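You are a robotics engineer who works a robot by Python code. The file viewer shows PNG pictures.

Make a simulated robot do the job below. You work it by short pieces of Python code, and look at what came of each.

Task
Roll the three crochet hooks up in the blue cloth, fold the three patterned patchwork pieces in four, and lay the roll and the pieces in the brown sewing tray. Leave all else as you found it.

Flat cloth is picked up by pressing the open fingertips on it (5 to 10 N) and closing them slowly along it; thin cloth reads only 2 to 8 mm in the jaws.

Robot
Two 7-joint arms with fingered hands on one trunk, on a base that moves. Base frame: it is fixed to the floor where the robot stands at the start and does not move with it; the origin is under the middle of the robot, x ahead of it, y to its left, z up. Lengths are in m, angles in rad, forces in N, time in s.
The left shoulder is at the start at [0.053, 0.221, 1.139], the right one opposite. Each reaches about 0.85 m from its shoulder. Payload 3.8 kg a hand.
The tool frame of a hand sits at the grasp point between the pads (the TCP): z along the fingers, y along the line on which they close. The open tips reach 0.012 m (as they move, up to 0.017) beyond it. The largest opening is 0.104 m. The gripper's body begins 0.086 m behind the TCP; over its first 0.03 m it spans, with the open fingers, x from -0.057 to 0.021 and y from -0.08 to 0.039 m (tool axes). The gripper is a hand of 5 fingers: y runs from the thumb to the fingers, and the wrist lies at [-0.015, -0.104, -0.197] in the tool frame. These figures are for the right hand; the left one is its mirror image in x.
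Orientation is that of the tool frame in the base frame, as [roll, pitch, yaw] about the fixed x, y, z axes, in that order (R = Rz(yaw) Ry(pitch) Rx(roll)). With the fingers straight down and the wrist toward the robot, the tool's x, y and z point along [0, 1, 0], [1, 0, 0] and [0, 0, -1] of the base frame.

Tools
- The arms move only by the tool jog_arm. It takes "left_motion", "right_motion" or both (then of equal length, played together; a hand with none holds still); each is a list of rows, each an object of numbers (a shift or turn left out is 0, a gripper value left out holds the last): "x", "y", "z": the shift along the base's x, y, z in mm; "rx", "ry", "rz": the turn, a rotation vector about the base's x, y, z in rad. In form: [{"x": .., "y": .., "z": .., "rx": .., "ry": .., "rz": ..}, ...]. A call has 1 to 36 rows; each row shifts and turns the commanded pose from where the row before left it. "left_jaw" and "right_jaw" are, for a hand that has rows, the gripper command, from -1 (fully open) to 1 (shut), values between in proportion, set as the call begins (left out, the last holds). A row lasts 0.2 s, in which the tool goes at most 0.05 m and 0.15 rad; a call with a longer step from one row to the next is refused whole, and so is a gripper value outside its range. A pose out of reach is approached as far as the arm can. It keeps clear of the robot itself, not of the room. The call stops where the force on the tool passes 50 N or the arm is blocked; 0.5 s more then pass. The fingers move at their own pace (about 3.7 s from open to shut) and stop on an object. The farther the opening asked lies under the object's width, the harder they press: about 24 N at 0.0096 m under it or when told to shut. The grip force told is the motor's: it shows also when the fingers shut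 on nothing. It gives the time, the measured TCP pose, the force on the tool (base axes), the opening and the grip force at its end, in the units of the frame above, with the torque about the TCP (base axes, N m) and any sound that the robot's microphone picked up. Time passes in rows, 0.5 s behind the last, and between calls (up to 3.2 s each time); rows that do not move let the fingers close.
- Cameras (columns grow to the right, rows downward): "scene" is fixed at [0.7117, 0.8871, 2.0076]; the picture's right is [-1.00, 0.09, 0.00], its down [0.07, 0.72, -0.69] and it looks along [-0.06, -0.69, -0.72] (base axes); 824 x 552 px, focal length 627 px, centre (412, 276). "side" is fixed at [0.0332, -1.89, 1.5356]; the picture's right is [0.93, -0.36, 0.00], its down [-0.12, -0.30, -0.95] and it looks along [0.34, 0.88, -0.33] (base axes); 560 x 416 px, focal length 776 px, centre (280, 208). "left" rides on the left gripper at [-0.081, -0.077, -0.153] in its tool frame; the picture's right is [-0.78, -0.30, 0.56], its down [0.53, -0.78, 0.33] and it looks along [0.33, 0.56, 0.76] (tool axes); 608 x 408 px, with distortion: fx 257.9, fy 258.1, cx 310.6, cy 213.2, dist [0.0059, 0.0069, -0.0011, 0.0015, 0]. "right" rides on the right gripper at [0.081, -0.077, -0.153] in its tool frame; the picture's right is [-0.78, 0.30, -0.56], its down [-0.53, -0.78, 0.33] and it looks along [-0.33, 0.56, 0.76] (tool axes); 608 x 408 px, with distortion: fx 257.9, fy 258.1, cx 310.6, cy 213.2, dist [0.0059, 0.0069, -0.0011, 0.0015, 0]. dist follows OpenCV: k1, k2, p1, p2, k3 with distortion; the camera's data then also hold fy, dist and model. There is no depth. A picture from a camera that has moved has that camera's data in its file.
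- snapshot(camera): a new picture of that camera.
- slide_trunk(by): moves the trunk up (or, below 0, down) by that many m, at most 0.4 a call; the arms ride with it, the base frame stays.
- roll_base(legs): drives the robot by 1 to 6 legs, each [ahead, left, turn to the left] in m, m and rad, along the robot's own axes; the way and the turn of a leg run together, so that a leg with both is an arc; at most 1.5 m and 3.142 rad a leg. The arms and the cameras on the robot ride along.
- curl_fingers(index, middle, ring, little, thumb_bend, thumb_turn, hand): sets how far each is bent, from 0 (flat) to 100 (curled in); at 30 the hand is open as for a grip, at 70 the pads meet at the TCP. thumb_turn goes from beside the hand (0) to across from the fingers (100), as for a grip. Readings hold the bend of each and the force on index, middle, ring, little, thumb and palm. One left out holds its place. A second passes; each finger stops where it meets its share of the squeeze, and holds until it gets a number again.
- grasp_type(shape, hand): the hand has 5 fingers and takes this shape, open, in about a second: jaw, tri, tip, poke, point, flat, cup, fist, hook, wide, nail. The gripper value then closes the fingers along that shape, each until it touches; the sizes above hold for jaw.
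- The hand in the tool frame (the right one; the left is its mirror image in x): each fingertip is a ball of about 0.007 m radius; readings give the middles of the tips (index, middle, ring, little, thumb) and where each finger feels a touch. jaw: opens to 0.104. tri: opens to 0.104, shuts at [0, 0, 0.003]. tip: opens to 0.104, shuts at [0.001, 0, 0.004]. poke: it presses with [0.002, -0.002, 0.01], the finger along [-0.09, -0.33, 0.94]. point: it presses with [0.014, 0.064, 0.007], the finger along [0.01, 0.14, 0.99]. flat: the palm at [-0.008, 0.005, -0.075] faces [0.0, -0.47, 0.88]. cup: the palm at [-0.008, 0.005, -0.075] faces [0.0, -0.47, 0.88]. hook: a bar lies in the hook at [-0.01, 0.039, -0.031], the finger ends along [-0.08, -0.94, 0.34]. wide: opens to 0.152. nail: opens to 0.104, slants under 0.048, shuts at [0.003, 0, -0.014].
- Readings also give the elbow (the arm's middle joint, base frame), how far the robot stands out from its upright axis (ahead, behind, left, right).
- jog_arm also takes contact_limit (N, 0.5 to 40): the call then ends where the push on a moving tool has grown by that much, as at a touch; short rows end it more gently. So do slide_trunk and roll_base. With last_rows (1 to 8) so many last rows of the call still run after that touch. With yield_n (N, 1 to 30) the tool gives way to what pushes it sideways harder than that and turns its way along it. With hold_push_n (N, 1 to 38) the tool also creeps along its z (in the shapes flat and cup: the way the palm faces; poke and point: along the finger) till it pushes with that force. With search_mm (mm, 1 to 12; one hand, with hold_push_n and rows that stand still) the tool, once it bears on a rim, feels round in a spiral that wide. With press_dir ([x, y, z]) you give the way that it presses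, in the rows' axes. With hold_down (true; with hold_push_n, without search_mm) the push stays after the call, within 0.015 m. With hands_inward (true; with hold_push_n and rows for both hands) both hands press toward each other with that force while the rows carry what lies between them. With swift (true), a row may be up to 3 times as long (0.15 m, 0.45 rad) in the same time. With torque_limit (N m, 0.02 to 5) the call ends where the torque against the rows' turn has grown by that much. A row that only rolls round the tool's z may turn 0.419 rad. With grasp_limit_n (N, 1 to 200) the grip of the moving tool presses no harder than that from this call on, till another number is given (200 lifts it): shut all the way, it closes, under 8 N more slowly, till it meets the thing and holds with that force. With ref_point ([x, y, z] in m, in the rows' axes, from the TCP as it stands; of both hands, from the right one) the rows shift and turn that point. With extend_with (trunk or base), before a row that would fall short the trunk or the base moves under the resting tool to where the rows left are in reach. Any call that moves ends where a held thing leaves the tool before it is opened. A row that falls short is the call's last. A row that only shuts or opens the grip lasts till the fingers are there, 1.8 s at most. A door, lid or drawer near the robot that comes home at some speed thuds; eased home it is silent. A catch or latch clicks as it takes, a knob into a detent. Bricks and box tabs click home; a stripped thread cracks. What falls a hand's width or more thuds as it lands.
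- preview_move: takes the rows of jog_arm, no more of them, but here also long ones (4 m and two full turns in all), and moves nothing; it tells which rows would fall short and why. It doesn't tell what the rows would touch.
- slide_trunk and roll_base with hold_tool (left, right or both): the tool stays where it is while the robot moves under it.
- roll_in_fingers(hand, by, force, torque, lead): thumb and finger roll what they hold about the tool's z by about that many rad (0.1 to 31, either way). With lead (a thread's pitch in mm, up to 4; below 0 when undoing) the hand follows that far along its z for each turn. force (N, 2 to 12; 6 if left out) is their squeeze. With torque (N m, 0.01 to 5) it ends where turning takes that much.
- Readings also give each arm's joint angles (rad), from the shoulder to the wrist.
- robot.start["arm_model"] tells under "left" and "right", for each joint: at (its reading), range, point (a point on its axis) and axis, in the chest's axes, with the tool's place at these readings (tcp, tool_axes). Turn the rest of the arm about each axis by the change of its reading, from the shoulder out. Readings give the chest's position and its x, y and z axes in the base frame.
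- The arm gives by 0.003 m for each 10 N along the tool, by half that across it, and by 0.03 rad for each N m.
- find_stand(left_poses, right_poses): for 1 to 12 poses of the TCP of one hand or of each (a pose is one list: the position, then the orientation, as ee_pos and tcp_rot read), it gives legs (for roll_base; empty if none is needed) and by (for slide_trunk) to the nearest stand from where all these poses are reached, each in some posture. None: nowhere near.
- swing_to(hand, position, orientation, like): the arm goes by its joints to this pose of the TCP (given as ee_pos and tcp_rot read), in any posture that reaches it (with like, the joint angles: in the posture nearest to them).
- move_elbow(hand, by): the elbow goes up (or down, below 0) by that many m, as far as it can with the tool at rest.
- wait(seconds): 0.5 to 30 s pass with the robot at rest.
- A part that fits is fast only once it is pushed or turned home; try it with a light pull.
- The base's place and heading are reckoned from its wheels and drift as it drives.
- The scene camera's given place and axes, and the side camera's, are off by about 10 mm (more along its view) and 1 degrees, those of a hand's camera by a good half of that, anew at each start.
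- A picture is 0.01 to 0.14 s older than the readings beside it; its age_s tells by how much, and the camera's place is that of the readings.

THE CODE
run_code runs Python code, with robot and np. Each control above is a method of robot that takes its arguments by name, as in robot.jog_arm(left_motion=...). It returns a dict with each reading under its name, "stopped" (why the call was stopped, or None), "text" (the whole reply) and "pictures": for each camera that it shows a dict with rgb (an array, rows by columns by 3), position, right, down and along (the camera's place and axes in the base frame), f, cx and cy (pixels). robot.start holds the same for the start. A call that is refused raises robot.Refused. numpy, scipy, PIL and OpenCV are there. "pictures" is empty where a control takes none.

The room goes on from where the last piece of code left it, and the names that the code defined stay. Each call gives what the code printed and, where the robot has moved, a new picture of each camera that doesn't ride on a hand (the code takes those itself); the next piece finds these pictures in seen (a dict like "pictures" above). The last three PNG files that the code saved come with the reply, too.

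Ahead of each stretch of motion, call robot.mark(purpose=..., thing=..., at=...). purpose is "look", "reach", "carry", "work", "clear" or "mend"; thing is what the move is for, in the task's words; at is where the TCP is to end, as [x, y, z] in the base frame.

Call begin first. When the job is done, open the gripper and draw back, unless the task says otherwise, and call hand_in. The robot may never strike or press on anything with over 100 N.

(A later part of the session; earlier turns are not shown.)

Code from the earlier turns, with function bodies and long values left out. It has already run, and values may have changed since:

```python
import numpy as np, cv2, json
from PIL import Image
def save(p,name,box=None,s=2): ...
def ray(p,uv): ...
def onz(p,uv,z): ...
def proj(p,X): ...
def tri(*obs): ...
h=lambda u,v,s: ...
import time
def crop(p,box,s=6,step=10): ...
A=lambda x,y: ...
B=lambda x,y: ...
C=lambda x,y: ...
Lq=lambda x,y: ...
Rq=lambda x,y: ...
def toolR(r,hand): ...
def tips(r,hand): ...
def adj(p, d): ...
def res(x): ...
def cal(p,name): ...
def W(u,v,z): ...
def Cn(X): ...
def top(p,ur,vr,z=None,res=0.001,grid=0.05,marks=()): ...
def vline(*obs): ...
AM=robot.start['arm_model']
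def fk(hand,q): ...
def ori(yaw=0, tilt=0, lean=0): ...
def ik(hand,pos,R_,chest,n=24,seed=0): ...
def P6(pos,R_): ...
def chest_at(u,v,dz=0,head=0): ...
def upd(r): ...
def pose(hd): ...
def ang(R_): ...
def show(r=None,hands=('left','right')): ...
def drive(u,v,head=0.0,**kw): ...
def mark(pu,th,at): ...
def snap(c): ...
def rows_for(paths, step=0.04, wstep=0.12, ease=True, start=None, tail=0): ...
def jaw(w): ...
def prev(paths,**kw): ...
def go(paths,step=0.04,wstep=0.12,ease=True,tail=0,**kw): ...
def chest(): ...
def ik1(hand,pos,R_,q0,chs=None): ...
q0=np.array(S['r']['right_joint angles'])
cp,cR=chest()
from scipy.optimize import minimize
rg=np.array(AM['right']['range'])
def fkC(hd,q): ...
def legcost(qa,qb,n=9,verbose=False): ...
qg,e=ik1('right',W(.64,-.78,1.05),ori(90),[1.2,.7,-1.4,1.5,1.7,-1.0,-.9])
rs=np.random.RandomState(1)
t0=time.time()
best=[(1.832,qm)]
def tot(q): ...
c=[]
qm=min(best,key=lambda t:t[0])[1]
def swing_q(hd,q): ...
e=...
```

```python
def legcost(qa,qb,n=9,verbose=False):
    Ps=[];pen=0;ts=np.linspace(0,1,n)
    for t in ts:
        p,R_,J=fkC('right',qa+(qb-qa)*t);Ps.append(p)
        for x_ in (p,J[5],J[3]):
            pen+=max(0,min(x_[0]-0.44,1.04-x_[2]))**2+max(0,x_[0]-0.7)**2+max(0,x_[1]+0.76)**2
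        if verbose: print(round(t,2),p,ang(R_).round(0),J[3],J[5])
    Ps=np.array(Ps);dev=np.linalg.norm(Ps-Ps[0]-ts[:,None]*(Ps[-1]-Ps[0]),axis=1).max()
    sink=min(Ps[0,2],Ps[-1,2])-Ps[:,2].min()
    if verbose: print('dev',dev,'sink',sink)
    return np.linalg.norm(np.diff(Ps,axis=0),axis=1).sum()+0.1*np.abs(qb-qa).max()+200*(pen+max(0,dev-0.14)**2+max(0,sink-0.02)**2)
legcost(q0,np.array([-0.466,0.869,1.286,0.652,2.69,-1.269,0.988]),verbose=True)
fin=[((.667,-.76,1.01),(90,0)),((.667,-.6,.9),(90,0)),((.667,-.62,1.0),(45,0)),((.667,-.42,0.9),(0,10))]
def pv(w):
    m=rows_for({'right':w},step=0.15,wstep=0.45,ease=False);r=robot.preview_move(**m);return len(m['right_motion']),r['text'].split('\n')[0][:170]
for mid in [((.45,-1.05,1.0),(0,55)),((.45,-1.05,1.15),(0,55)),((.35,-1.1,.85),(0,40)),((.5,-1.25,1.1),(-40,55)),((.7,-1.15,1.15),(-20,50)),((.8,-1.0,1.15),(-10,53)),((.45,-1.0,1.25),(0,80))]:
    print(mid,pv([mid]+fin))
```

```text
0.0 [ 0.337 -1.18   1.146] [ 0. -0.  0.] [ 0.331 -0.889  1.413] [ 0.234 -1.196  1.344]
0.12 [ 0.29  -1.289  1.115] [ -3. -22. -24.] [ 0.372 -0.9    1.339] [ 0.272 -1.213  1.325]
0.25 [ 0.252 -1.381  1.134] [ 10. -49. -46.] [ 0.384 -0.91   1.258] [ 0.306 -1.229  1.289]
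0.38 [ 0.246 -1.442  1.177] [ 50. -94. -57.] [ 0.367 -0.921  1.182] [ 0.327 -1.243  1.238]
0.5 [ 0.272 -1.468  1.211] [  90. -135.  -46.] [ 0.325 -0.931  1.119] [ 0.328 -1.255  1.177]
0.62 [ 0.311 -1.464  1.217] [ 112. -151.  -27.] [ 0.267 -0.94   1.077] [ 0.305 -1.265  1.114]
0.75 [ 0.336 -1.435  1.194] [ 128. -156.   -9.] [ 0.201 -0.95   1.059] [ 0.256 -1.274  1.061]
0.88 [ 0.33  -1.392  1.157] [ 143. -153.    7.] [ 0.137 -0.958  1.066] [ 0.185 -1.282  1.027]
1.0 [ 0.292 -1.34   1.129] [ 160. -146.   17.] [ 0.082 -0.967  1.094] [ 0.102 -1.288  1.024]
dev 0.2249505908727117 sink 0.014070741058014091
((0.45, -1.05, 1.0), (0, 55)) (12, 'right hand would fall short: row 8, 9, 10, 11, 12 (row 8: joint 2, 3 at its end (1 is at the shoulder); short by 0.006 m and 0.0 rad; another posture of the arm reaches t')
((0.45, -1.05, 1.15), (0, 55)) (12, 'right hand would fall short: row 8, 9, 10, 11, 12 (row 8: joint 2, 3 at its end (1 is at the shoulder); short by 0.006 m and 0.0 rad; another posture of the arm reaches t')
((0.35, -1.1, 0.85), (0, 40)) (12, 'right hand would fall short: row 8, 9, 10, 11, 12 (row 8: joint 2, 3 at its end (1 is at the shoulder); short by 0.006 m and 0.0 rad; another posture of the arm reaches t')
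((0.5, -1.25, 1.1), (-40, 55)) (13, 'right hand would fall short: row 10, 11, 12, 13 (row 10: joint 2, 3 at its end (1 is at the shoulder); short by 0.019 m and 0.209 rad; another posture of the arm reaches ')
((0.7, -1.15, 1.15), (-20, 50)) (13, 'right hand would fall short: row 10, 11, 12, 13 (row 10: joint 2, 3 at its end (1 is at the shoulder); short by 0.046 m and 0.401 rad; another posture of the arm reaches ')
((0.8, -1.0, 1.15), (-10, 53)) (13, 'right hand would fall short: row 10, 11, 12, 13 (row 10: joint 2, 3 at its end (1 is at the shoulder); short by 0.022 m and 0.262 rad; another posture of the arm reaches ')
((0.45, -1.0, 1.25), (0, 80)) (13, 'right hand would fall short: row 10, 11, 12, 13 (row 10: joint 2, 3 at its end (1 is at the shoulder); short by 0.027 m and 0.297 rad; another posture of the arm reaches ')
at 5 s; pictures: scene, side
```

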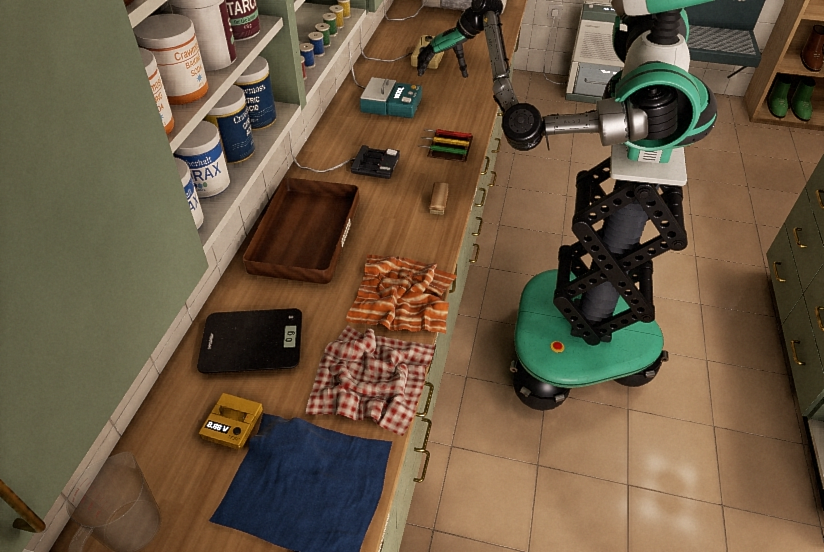

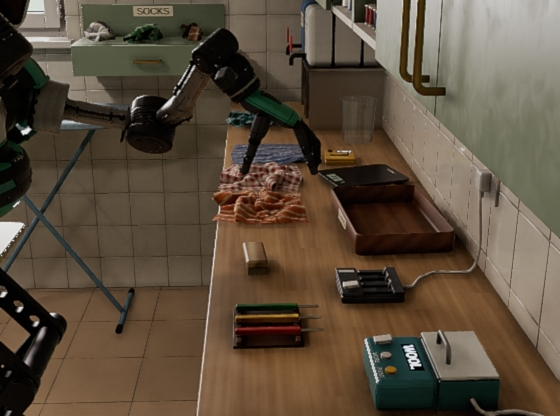

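```python
def fkv(hd,Q):
    m=AM[hd];Q=np.atleast_2d(Q);n=len(Q);Rm=np.tile(np.eye(3),(n,1,1));t=np.zeros((n,3));J=[]
    for i in range(7):
        a=np.array(m['axis'][i]);a=a/np.linalg.norm(a);p=np.array(m['point'][i]);J.append(Rm@p+t)
        K=np.array([[0,-a[2],a[1]],[a[2],0,-a[0]],[-a[1],a[0],0]]);th=(Q[:,i]-m['at'][i])[:,None,None]
        Ri=np.eye(3)+np.sin(th)*K+(1-np.cos(th))*(K@K);t=t+np.einsum('nij,nj->ni',Rm,p-Ri@p);Rm=Rm@Ri
    return Rm@np.array(m['tcp'])+t,Rm@np.array(m['tool_axes']).T,np.stack(J,1)
ts=np.linspace(0,1,11)
def legs_cost(QA,QB):
    n=len(QA);Q=(QA[:,None]+ts[None,:,None]*(QB-QA)[:,None]).reshape(-1,7)
    p,R_,J=fkv('right',Q);p=Cn(cp+p@cR.T).reshape(n,-1,3);J=Cn(cp+J@cR.T).reshape(n,-1,7,3);pen=0
    for x_ in (p,J[:,:,5],J[:,:,3]):
        pen=pen+(np.maximum(0,np.minimum(x_[...,0]-.44,1.03-x_[...,2]))**2+np.maximum(0,x_[...,0]-.7)**2+np.maximum(0,x_[...,1]+.76)**2+np.maximum(0,-.15-x_[...,0])**2).sum(1)
    dev=np.linalg.norm(p-p[:,:1]-ts[None,:,None]*(p[:,-1:]-p[:,:1]),axis=2).max(1)
    sink=np.minimum(p[:,0,2],p[:,-1,2])-p[:,:,2].min(1)
    return np.linalg.norm(np.diff(p,axis=1),axis=2).sum(1)+0.1*np.abs(QB-QA).max(1)+200*(pen+np.maximum(0,dev-.15)**2+np.maximum(0,sink-.02)**2)
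def chain(X,k):
    X=X.reshape(len(X),k,7);n=len(X);Qs=[np.tile(q0,(n,1))]+[X[:,i] for i in range(k)]+[np.tile(qg,(n,1))]
    return sum(legs_cost(Qs[i],Qs[i+1]) for i in range(k+1))
from scipy.optimize import differential_evolution
res_={}
for k in (1,2):
    s=differential_evolution(lambda X:chain(X.T,k),[(a+.25,b-.25) for a,b in rg]*k,vectorized=True,updating='deferred',maxiter=250 if k==1 else 500,popsize=14,seed=0,polish=False,tol=1e-3)
    res_[k]=s.x.reshape(k,7);print(k,s.fun,res_[k])
    Qs=[q0,*res_[k],qg]
    for a,b in zip(Qs[:-1],Qs[1:]): legcost(a,b,5,verbose=True)
```

```text
1 2.721749523370971 [[-0.668  1.163  1.332  0.285  2.538 -1.097  1.627]]
0.0 [ 0.337 -1.18   1.146] [ 0. -0.  0.] [ 0.331 -0.889  1.413] [ 0.234 -1.196  1.344]
0.25 [ 0.238 -1.385  1.112] [  3. -45. -43.] [ 0.37  -0.927  1.246] [ 0.299 -1.247  1.277]
0.5 [ 0.232 -1.499  1.17 ] [  81. -125.  -54.] [ 0.288 -0.959  1.124] [ 0.297 -1.286  1.166]
0.75 [ 0.274 -1.51   1.162] [ 124. -143.  -25.] [ 0.17  -0.986  1.109] [ 0.203 -1.312  1.085]
1.0 [ 0.254 -1.452  1.127] [ 151. -124.  -11.] [ 0.104 -1.005  1.171] [ 0.07  -1.326  1.107]
dev 0.19735431853300564 sink 0.01541768853980896
0.0 [ 0.254 -1.452  1.127] [ 151. -124.  -11.] [ 0.104 -1.005  1.171] [ 0.07  -1.326  1.107]
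0.25 [ 0.482 -1.288  1.066] [-172. -116.   32.] [ 0.157 -0.996  1.131] [ 0.259 -1.302  1.065]
0.5 [ 0.624 -1.054  1.051] [-88. -69.  72.] [ 0.226 -0.983  1.122] [ 0.466 -1.207  1.088]
0.75 [ 0.655 -0.864  1.052] [38. 14. 41.] [ 0.292 -0.968  1.15 ] [ 0.611 -1.05   1.169]
1.0 [ 0.64 -0.78  1.05] [90. -0. -0.] [ 0.336 -0.955  1.209] [ 0.655 -0.884  1.247]
dev 0.191175015765366 sink 0.0
2 1.4471521034596055 [[ 0.678  0.022  1.342  1.612  2.116 -0.14   1.301]
 [-0.438  1.056  0.936  0.796  2.61  -1.235  0.819]]
0.0 [ 0.337 -1.18   1.146] [ 0. -0.  0.] [ 0.331 -0.889  1.413] [ 0.234 -1.196  1.344]
0.25 [ 0.313 -1.269  1.131] [ -5. -25. -29.] [ 0.402 -0.859  1.332] [ 0.31  -1.175  1.334]
0.5 [ 0.318 -1.325  1.154] [ 15. -56. -57.] [ 0.431 -0.826  1.223] [ 0.382 -1.148  1.274]
0.75 [ 0.363 -1.332  1.163] [  80. -121.  -64.] [ 0.407 -0.793  1.107] [ 0.419 -1.116  1.171]
1.0 [ 0.409 -1.289  1.125] [ 122. -154.  -47.] [ 0.333 -0.759  1.011] [ 0.4   -1.079  1.047]
dev 0.10773743894396635 sink 0.0
0.0 [ 0.409 -1.289  1.125] [ 122. -154.  -47.] [ 0.333 -0.759  1.011] [ 0.4   -1.079  1.047]
0.25 [ 0.429 -1.309  1.161] [ 135. -159.  -21.] [ 0.259 -0.832  0.99 ] [ 0.356 -1.144  1.028]
0.5 [ 0.453 -1.302  1.168] [ 146. -156.    4.] [ 0.186 -0.898  1.007] [ 0.31  -1.202  1.028]
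0.75 [ 0.464 -1.28   1.152] [ 162. -147.   25.] [ 0.133 -0.952  1.058] [ 0.268 -1.252  1.048]
1.0 [ 0.457 -1.254  1.131] [-174. -129.   39.] [ 0.115 -0.991  1.126] [ 0.241 -1.293  1.089]
dev 0.054197990598232944 sink 0.0
0.0 [ 0.457 -1.254  1.131] [-174. -129.   39.] [ 0.115 -0.991  1.126] [ 0.241 -1.293  1.089]
0.25 [ 0.578 -1.077  1.08 ] [-137. -116.   70.] [ 0.18  -0.983  1.105] [ 0.406 -1.219  1.068]
0.5 [ 0.632 -0.909  1.064] [21. 15. 69.] [ 0.247 -0.973  1.114] [ 0.546 -1.11   1.109]
0.75 [ 0.64  -0.804  1.054] [57. 18. 30.] [ 0.302 -0.963  1.151] [ 0.629 -0.989  1.181]
1.0 [ 0.64 -0.78  1.05] [90. -0. -0.] [ 0.336 -0.955  1.209] [ 0.655 -0.884  1.247]
dev 0.13904085746560452 sink 0.0
at 5 s; pictures: none, as the robot has not moved
```

```python
mark('reach','red crochet hook',(.64,-.78,1.05))
try:
    for q in [*res_[2],qg]:
        swing_q('right',q);show(hands=['right'])
except robot.Refused as e: print('refused',e)
```

```text
refused it found no way there; nothing moved
at 5 s; pictures: scene, side
```

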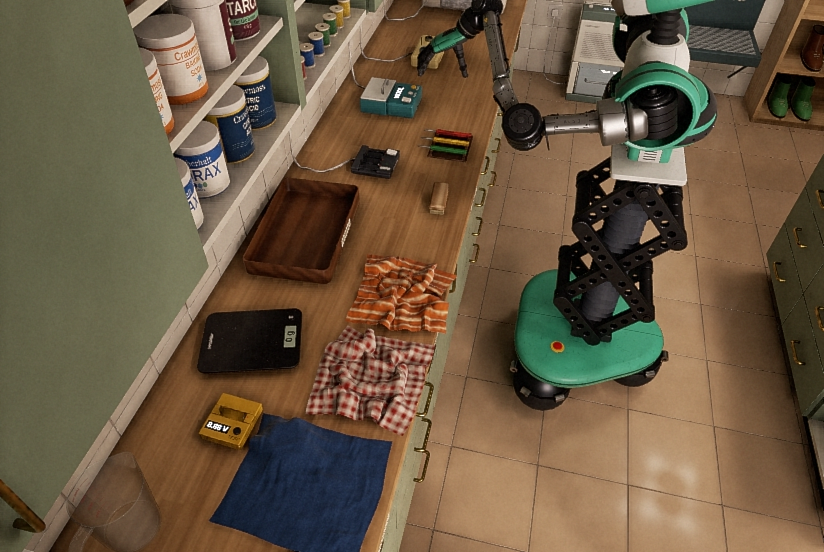

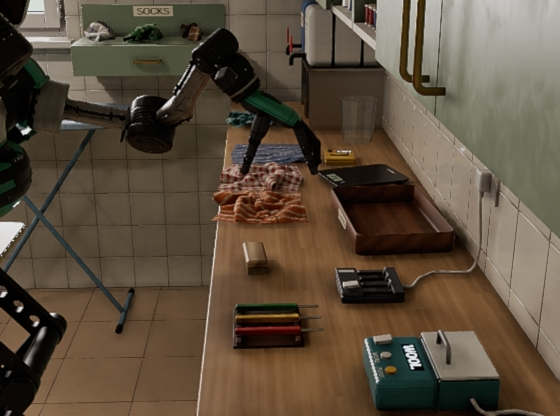

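```python
QS=np.array([q0,*res_[2],qg])
def qat(s): i=min(int(s),2);return QS[i]+(QS[i+1]-QS[i])*(s-i)
mark('reach','red crochet hook',(.64,-.78,1.05))
sdone=0
for s in (2.0,1.5,1.2,0.85,0.7,0.5):
    try:
        r=swing_q('right',qat(s));sdone=s;print('accepted',s,qat(s));show(hands=['right']);print(r['text'][:200]);break
    except robot.Refused as e: print(s,'refused',e)
```

```text
2.0 refused it found no way there; nothing moved
1.5 refused it found no way there; nothing moved
1.2 refused it found no way there; nothing moved
accepted 0.85 [0.935 0.092 1.367 1.601 2.018 0.117 1.272]
t 8.7 stopped: None base [ 0.132 -0.502] 0.005
  right [0.3841, -1.3206, 1.1539] yaw/tilt/lean [ 102.1 -140.1  -58. ] F [-0.8 -0.5  0.4] open 0.1037 grip 0.1 ff [0.0, 0.0, 0.0, 0.1, 0.1, 0.0] elb [ 0.43 -0.77  1.16] q [ 1.34  0.09  1.7   1.59  1.25 -0.26  1.63]
time_s: 8.7
left_ee_pos: [0.4889, -0.6958, 1.1602]
left_tcp_rot: [3.138, 0.0, 1.255]
left_force: [0.0, -0.2, 0.0]
left_torque: [0.02, 0.0, 0.01]
left_opening: 0.1037
left_grasp_force: 0.0
left_shape:
at 9 s; pictures: scene, side
```

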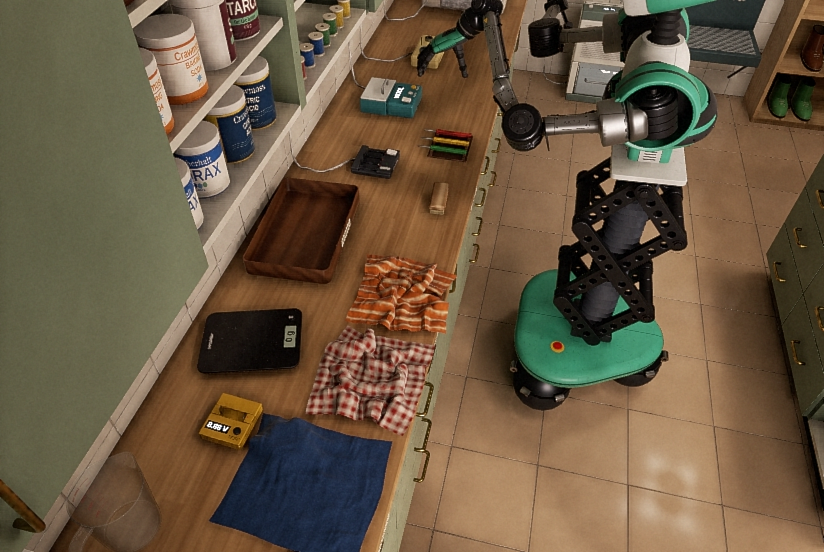

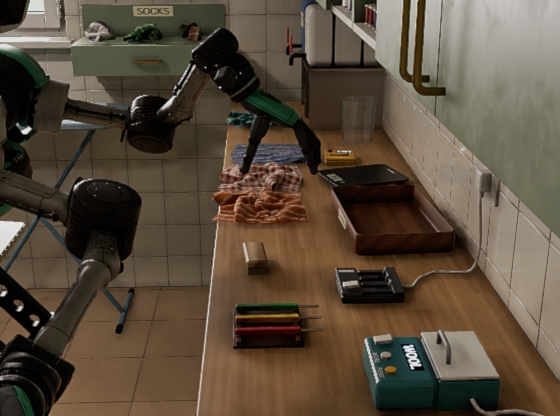

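```python
print(pv(fin))
for s in (3.0,2.7,2.5,2.25,2.0,1.7,1.4):
    try:
        r=swing_q('right',qat(s) if s<3 else qg);sdone=s;print('accepted',s);show();break
    except robot.Refused as e: print(s,'refused',e)
print(pv(fin))
```

```text
(11, 'right hand would fall short: row 8, 9, 10, 11 (row 8: joint 2, 3 at its end (1 is at the shoulder); short by 0.034 m and 0.332 rad; another posture of the arm reaches the')
accepted 3.0
t 14.9 stopped: None base [ 0.132 -0.502] 0.005
  left [0.685, -0.504, 1.1603] yaw/tilt/lean [0.5 0.2 0. ] F [ 0.  -0.3 -0.2] open 0.1037 grip 0.1 ff [0.0, 0.0, 0.0, 0.1, 0.0, 0.1] elb [ 0.44 -0.25  1.18] q [ 1.32  0.16 -0.86  1.53  0.58 -1.83  0.87]
  right [0.6391, -0.7775, 1.0521] yaw/tilt/lean [90.2 -0.  -0.1] F [ 0.1 -0.1 -0.1] open 0.1037 grip 0.1 ff [0.0, 0.0, 0.0, 0.0, 0.0, 0.0] elb [ 0.34 -0.95  1.2 ] q [ 1.33  0.99 -1.12  1.34  1.98 -1.52 -1.24]
(6, 'every row is in reach')
at 15 s; pictures: scene, side
```

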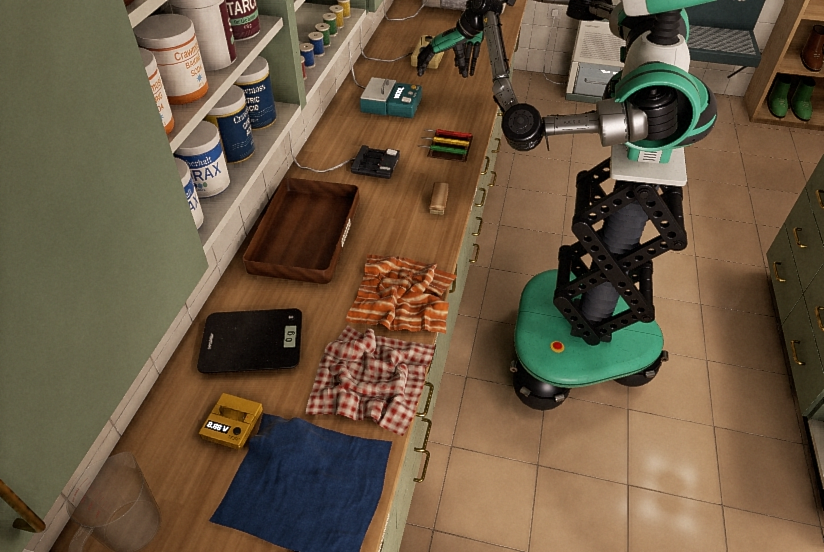

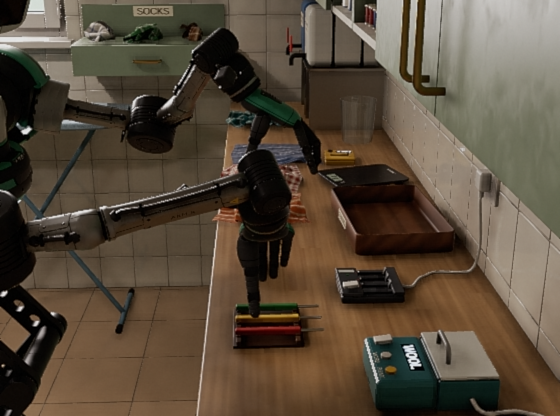

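```python
mark('reach','green crochet hook',(.667,-.5135,.945))
upd(robot.grasp_type(shape='tri',hand='left'));upd(robot.grasp_type(shape='tri',hand='right'))
r=go({'left':[((.667,-.5135,1.05),(-55,0)),((.667,-.5135,.94),(-90,0))],'right':[((.655,-.765,1.02),(90,0)),((.667,-.75,1.0),(90,0))]},left_jaw=jaw(.034),right_jaw=jaw(.034))
show();print(r['left_fingertips'],r['left_bend'],r['pictures'].keys())
l2=snap('left');r2=snap('right')
def mosaic(ims,name,cols=None):
    cols=cols or len(ims);w=max(i.width for i in ims);h_=max(i.height for i in ims);rows=(len(ims)+cols-1)//cols
    M=Image.new('RGB',(w*cols,h_*rows))
    for k,i in enumerate(ims): M.paste(i,((k%cols)*w,(k//cols)*h_))
    M.save(name)
def big(p,s=2): return Image.fromarray(p['rgb']).resize((int(p['rgb'].shape[1]*s),int(p['rgb'].shape[0]*s)),Image.LANCZOS)
mosaic([big(l2,1.5),big(r2,1.5)],'a.png',1)
mosaic([top(p,(0.57,0.79),(-0.68,-0.46),z=0.899,res=0.0003,grid=0.02) for p in (l2,r2)],'b.png')
```

```text
t 20.8 stopped: None base [ 0.132 -0.502] 0.005
  left [0.6666, -0.5146, 0.9407] yaw/tilt/lean [-89.9  -0.1  -0.2] F [ 0.2 -0.2  0. ] open 0.0343 grip 0.0 ff [0.0, 0.0, 0.0, 0.0, 0.0, 0.0] elb [ 0.41 -0.24  1.1 ] q [ 1.04  0.22 -0.87  1.14  1.34 -1.36 -0.95]
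  right [0.6674, -0.7498, 1.0001] yaw/tilt/lean [90.1 -0.   0. ] F [ 0.  -0.1  0.2] open 0.0343 grip 0.1 ff [0.0, 0.0, 0.1, 0.1, 0.0, 0.0] elb [ 0.36 -0.92  1.18] q [ 1.28  0.86 -1.14  1.21  1.92 -1.44 -1.29]
[[-0.0096, 0.0241, 0.004], [0.0085, 0.0251, 0.0041], [0.0253, -0.0066, -0.0549], [0.0373, -0.0084, -0.0623], [-0.0004, -0.0245, 0.0023]] [57.0, 57.0, 95.0, 96.0, 57.0, 100.0] dict_keys([])
at 21 s; pictures: scene, side, a.png, b.png
```

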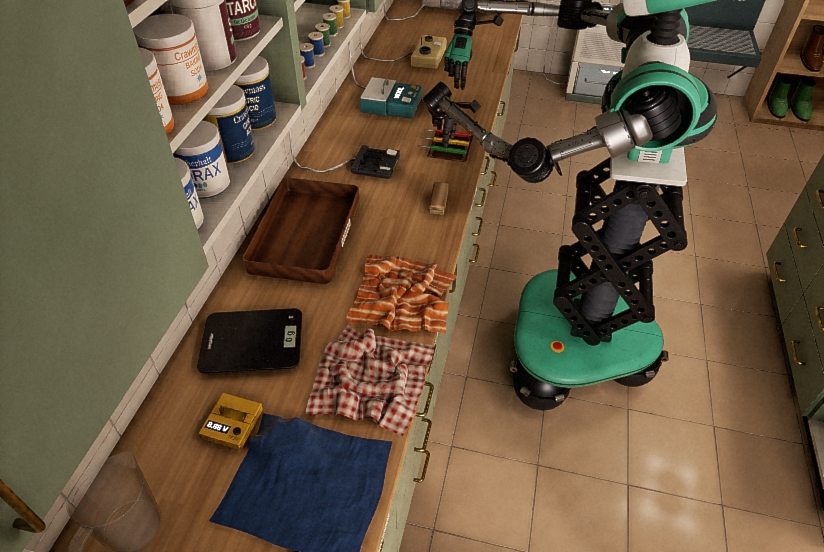

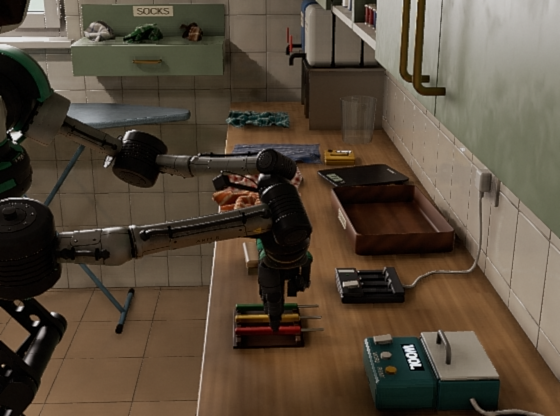

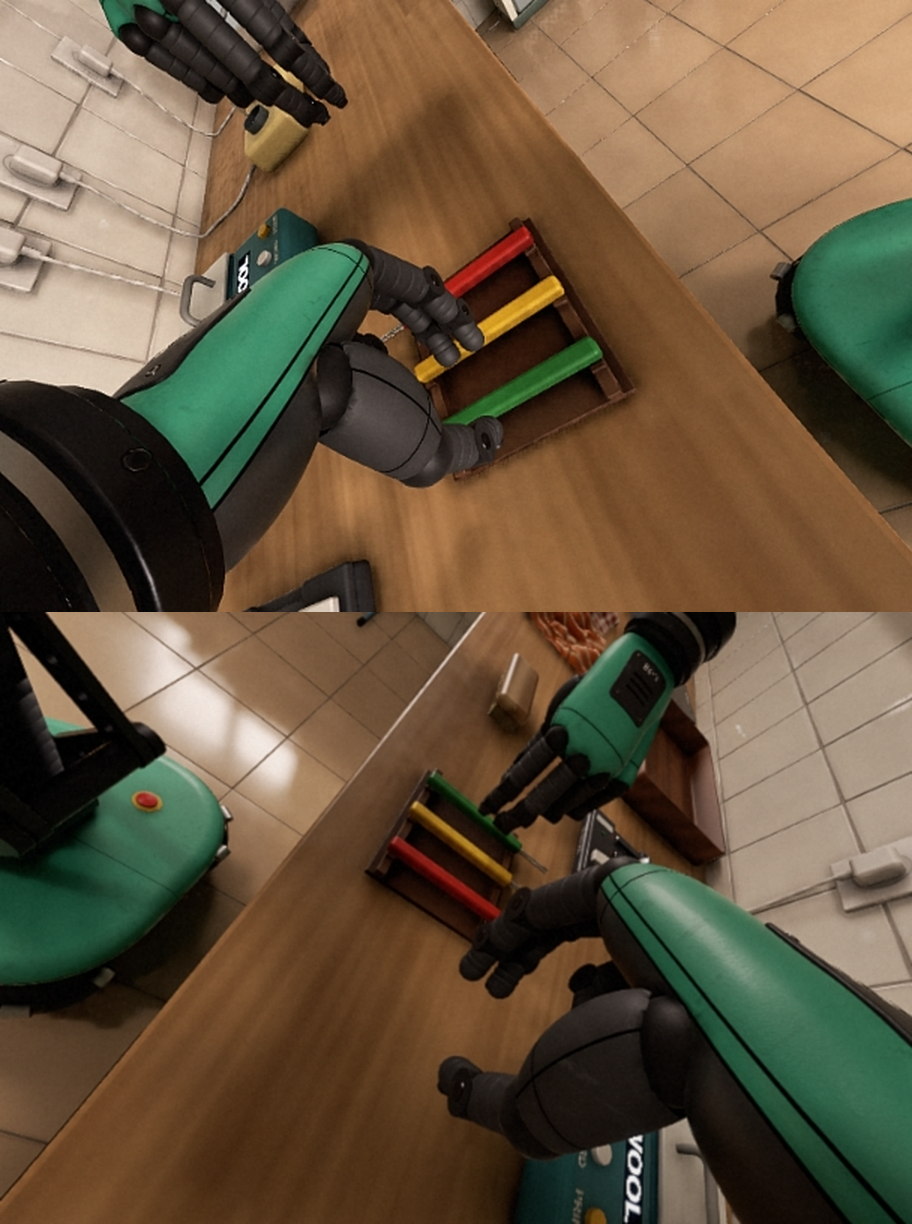

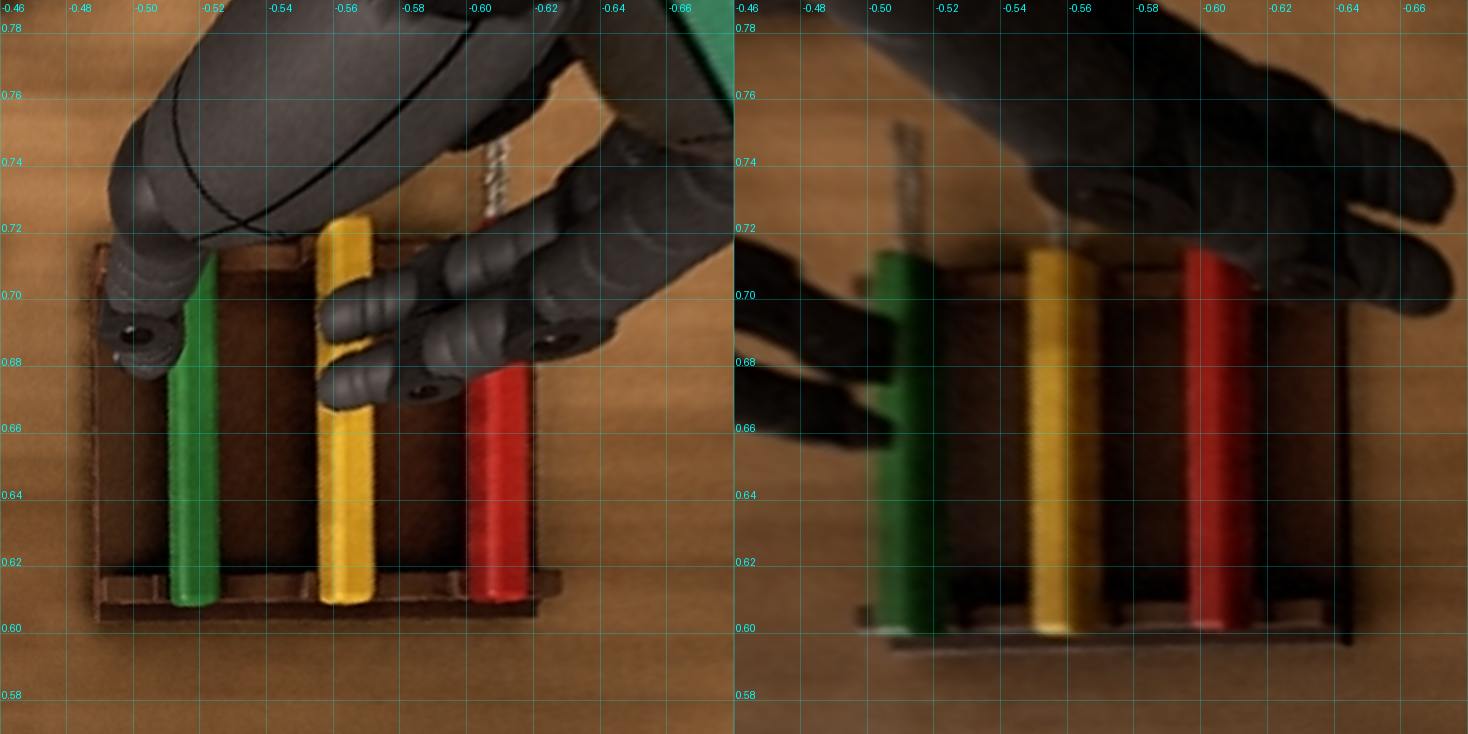

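```python
mark('reach','green crochet hook',(.668,-.517,.904))
go({'left':[((.668,-.517,.904),(-90,0))]},step=0.015);show(hands=['left'])
r=upd(robot.jog_arm(left_motion=[{'x':0}]*3,left_jaw=1,grasp_limit_n=10));show(hands=['left']);print(r['left_fingertips'])
l3=snap('left');big(l3,2).save('a.png')
```

```text
t 22.1 stopped: None base [ 0.133 -0.503] 0.005
  left [0.668, -0.5174, 0.9085] yaw/tilt/lean [-90.1   0.6   0.5] F [-1.4  1.9  9.8] open 0.0338 grip 0.0 ff [0.1, 10.4, 0.0, 0.0, 0.0, 0.0] elb [ 0.4  -0.24  1.09] q [ 1.    0.2  -0.88  1.08  1.33 -1.3  -1.02]
t 24.3 stopped: None base [ 0.133 -0.503] 0.005
  left [0.6685, -0.5168, 0.9039] yaw/tilt/lean [-90.1  -0.1   0.1] F [0.2 0.1 0. ] open 0.007 grip 9.9 ff [5.4, 4.2, 0.0, 0.0, 9.9, 0.0] elb [ 0.4  -0.24  1.09] q [ 1.    0.2  -0.89  1.07  1.32 -1.31 -1.02]
[[-0.0081, 0.0094, 0.0036], [0.008, 0.009, 0.0035], [0.025, -0.0074, -0.0621], [0.036, -0.0074, -0.0684], [-0.0001, -0.013, 0.0037]]
at 24 s; pictures: scene, side, a.png
```

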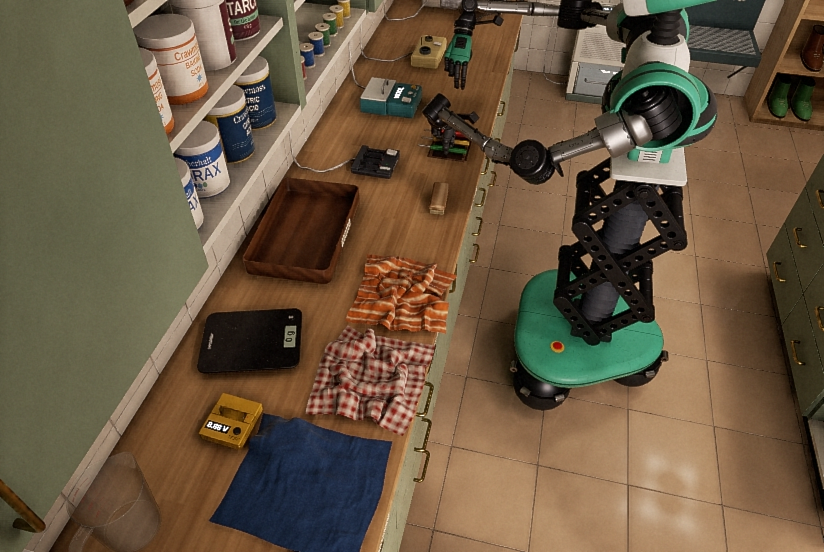

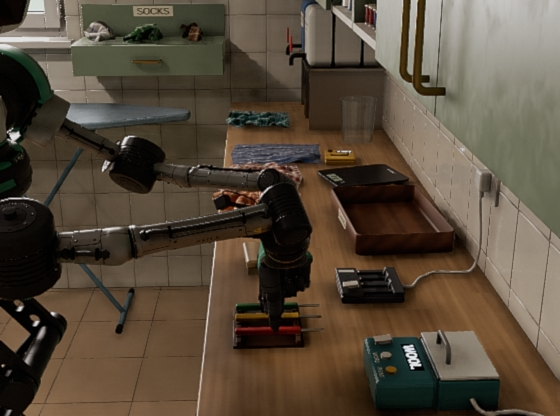

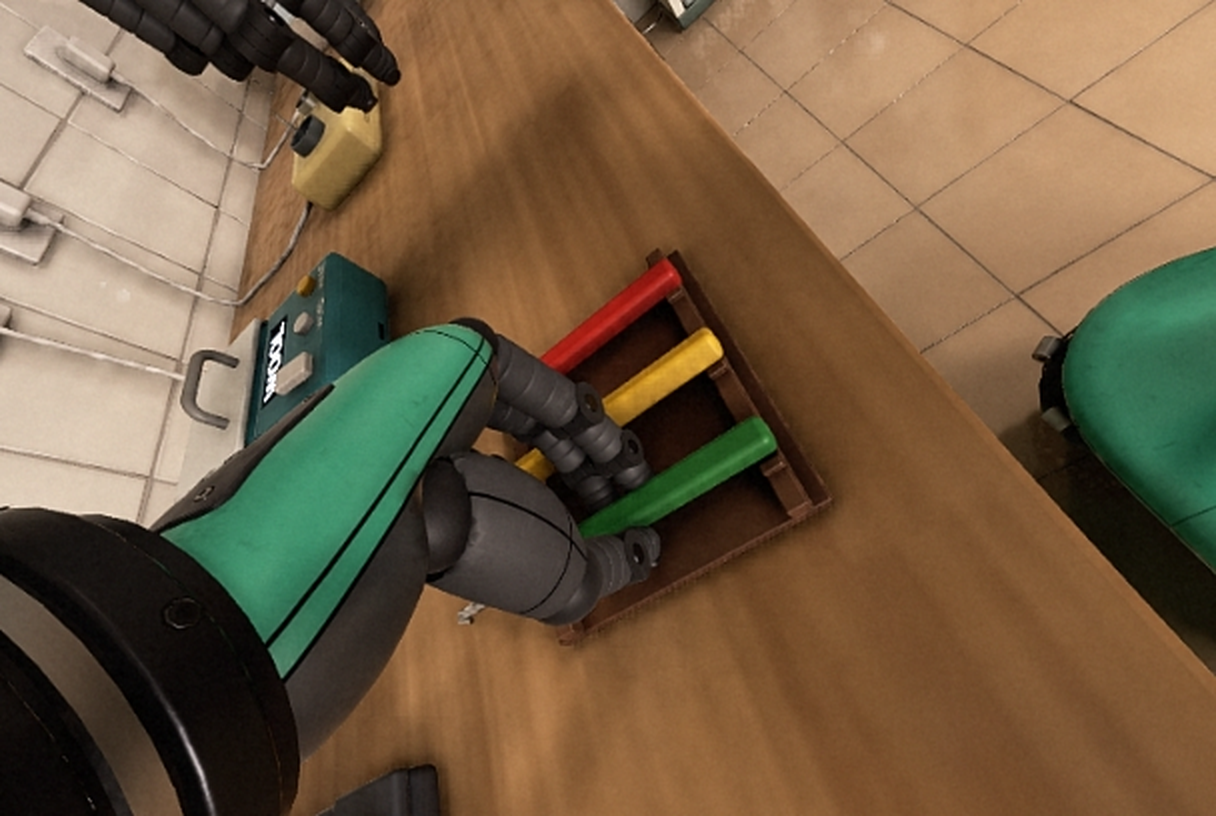

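```python
mark('reach','red crochet hook',(.662,-.608,.935))
r=go({'left':[((.668,-.514,.95),(-90,0)),((.675,-.44,1.0),(-55,0)),((.68,-.38,1.0),(-15,0)),((.68,-.37,1.0),(0,0))],
      'right':[((.667,-.745,1.0),(90,0)),((.665,-.68,.985),(90,0)),((.662,-.612,.95),(90,0)),((.662,-.608,.935),(90,0))]},right_jaw=jaw(.026))
show()
l3=snap('left');r3=snap('right')
mosaic([big(l3,1.5),big(r3,1.5)],'a.png',1)
top(r3,(0.57,0.79),(-0.68,-0.46),z=0.900,res=0.0003,grid=0.02).save('b.png')
```

```text
t 27.9 stopped: None base [ 0.133 -0.503] 0.005
  left [0.6802, -0.3696, 1.0004] yaw/tilt/lean [0.1 0.1 0.1] F [-0.  -0.2 -0.3] open 0.007 grip 9.9 ff [5.2, 4.1, 0.1, 0.1, 9.4, 0.0] elb [ 0.35 -0.14  1.08] q [ 0.87  0.57 -0.78  1.81  0.52 -1.52  0.77]
  right [0.6617, -0.608, 0.9351] yaw/tilt/lean [90.1 -0.   0. ] F [ 0.   0.  -0.1] open 0.024 grip 0.1 ff [0.0, 0.0, 0.0, 0.0, 0.0, 0.0] elb [ 0.39 -0.87  1.15] q [ 1.19  0.64 -1.22  1.28  1.78 -1.21 -1.09]
at 28 s; pictures: scene, side, a.png, b.png
```

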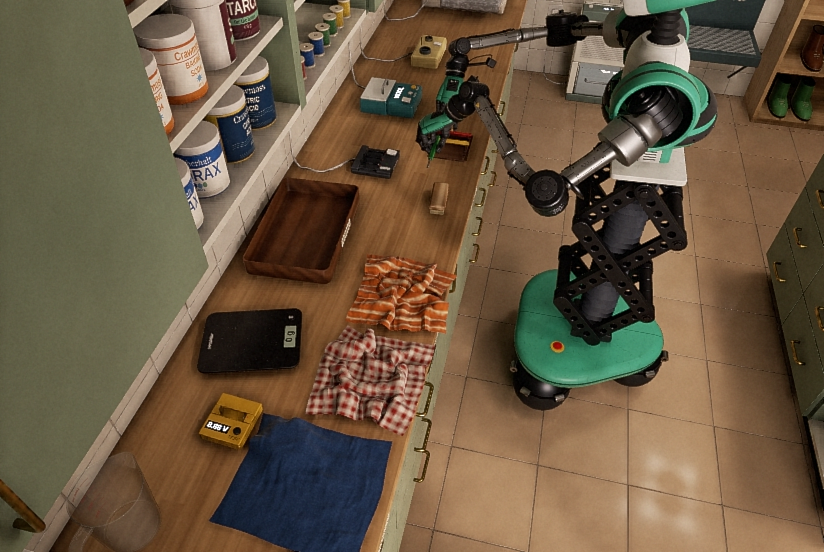

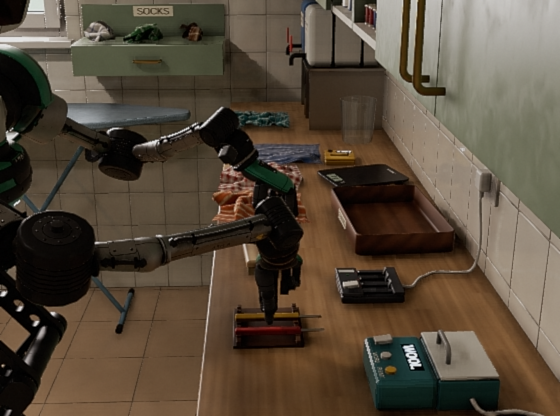

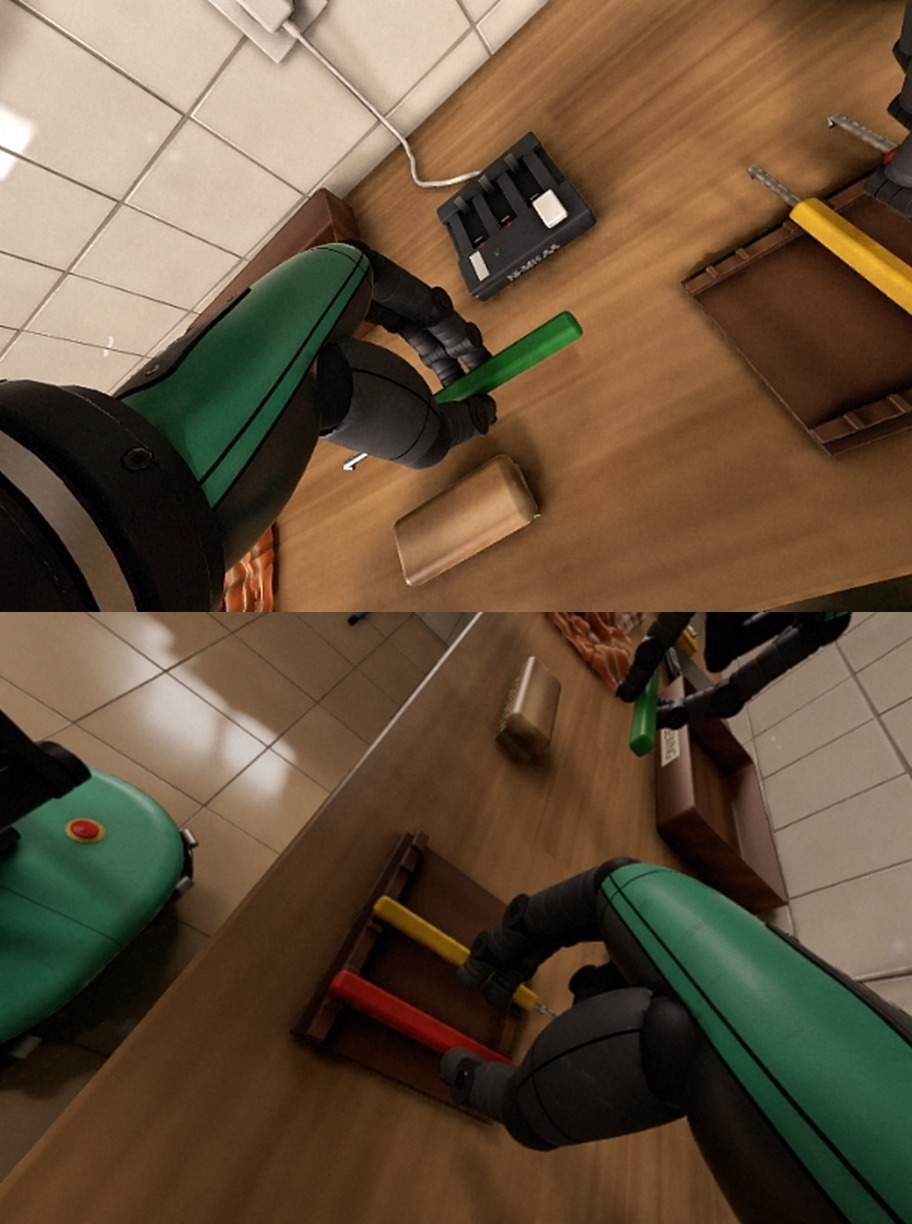

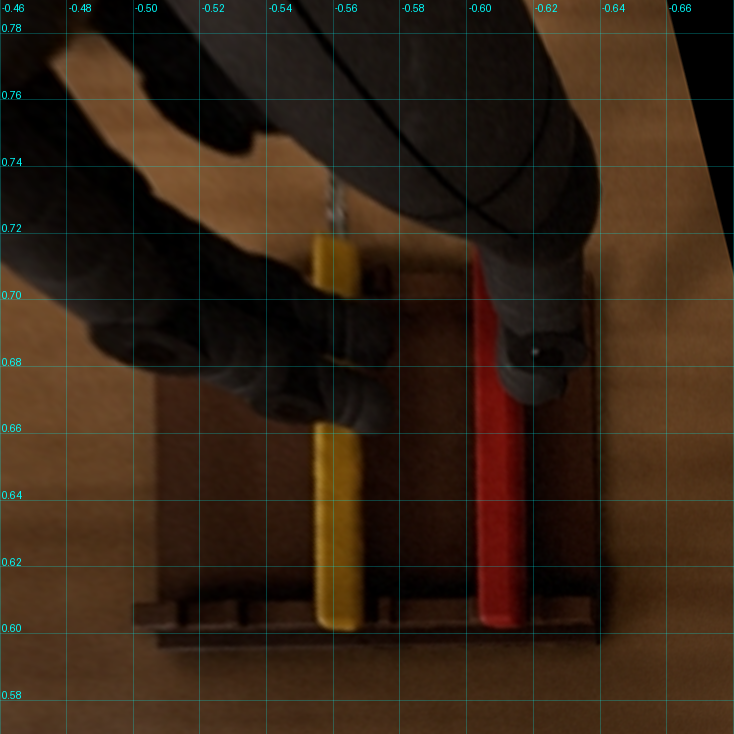

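```python
mark('reach','red crochet hook',(.662,-.610,.904))
r=go({'right':[((.662,-.610,.904),(90,0))]},step=0.015);show(hands=['right'])
if abs(r['right_force'][2])<4:
    r=upd(robot.jog_arm(right_motion=[{'x':0}],right_jaw=1,grasp_limit_n=10));show(hands=['right']);print(r['right_fingertips'])
r4=snap('right');big(r4,2).save('a.png')
```

```text
t 29.0 stopped: None base [ 0.133 -0.503] 0.005
  right [0.6624, -0.6099, 0.9039] yaw/tilt/lean [90.  0.  0.] F [-0.1 -0.6  0.6] open 0.024 grip 0.1 ff [0.1, 0.6, 0.0, 0.0, 0.0, 0.1] elb [ 0.39 -0.87  1.14] q [ 1.17  0.62 -1.26  1.24  1.8  -1.16 -1.14]
t 30.5 stopped: None base [ 0.133 -0.503] 0.005
  right [0.6622, -0.6098, 0.9039] yaw/tilt/lean [90.  0.  0.] F [-0.   0.1  0.2] open 0.0081 grip 10.1 ff [5.2, 4.2, 0.0, 0.1, 9.2, 0.1] elb [ 0.39 -0.87  1.14] q [ 1.17  0.62 -1.26  1.24  1.8  -1.16 -1.14]
[[0.0092, 0.0097, 0.0046], [-0.0084, 0.0106, 0.0026], [-0.0255, -0.0074, -0.0594], [-0.0363, -0.0068, -0.0664], [0.0001, -0.0116, 0.0031]]
at 31 s; pictures: scene, side, a.png
```

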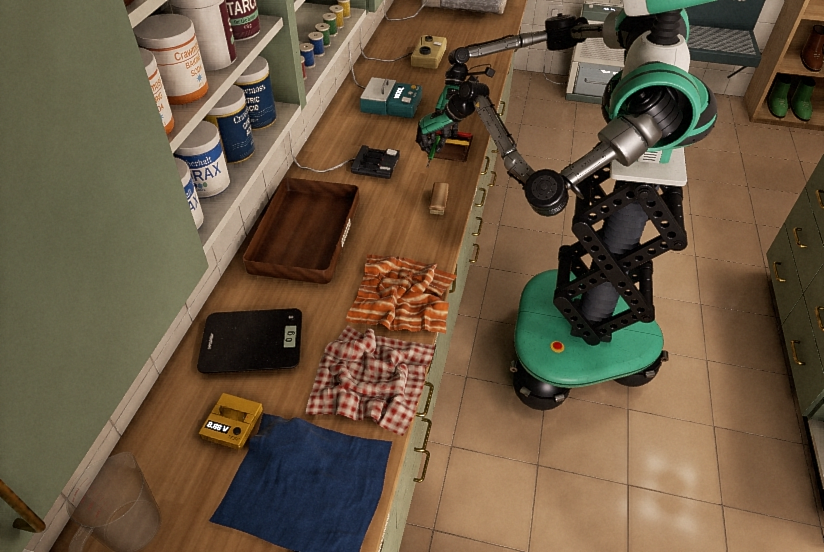

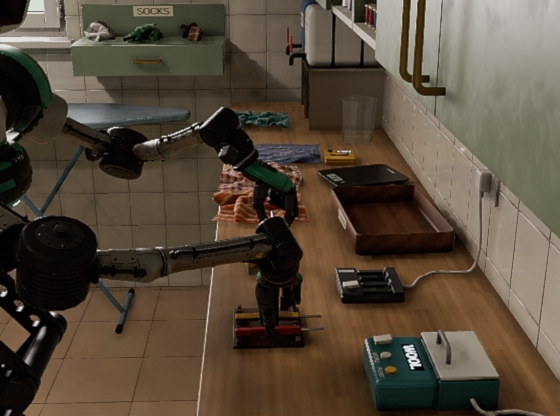

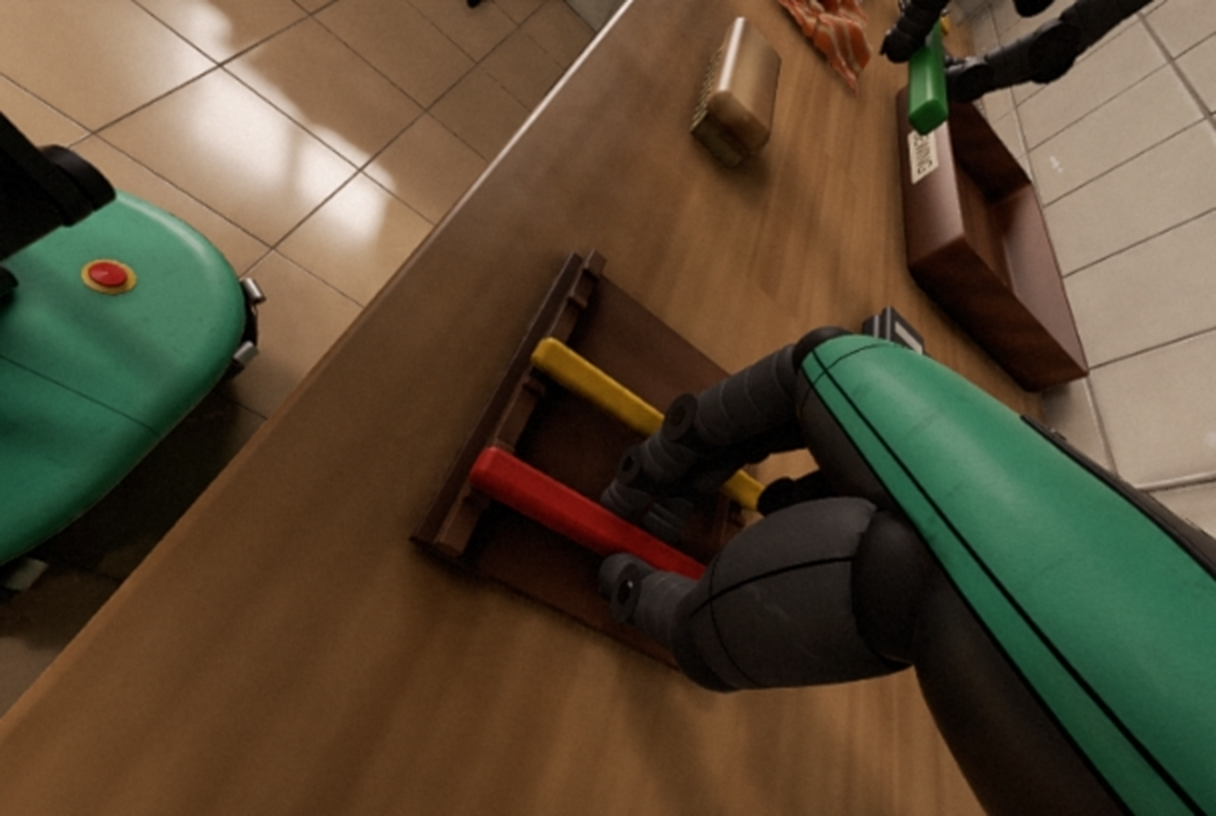

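```python
mark('carry','crochet hooks',(.685,.36,1.0))
r=go({'right':[((.662,-.611,.95),(90,0)),((.67,-.635,1.0),(50,0)),((.68,-.66,1.0),(0,0))]});show(hands=['right'])
r=drive(0.133,0.52);show()
l4=snap('left');r4=snap('right');s4=snap('scene')
mosaic([big(l4,1.5),big(r4,1.5)],'a.png',1)
mosaic([top(p,(0.52,0.92),(0.40,0.78),z=0.882,res=0.0007,grid=0.05) for p in (l4,r4,s4)],'b.png')
```

```text
t 34.1 stopped: None base [ 0.133 -0.503] 0.005
  right [0.6797, -0.6597, 1.0003] yaw/tilt/lean [-0.2 -0.1  0.2] F [ 0.1  0.1 -0.3] open 0.007 grip 9.9 ff [5.8, 3.7, 0.0, 0.0, 9.5, 0.0] elb [ 0.36 -0.93  1.19] q [ 1.31  0.87 -1.33  1.84  0.84 -1.26  1.03]
t 39.9 stopped: None base [0.117 0.539] 0.023
  left [0.6676, 0.6793, 0.9997] yaw/tilt/lean [0.8 0.1 0.1] F [ 0.1 -0.3 -0.4] open 0.0057 grip 10.0 ff [4.7, 4.6, 0.0, 0.0, 9.5, 0.0] elb [0.34 0.91 1.09] q [ 0.88  0.58 -0.79  1.81  0.53 -1.52  0.78]
  right [0.6719, 0.3891, 1.0004] yaw/tilt/lean [ 0.8 -0.2  0.1] F [-0.   0.1  0.2] open 0.0084 grip 9.5 ff [5.7, 4.2, 0.1, 0.0, 9.9, 0.0] elb [0.36 0.12 1.19] q [ 1.31  0.87 -1.33  1.84  0.84 -1.26  1.02]
at 40 s; pictures: scene, side, a.png, b.png
```

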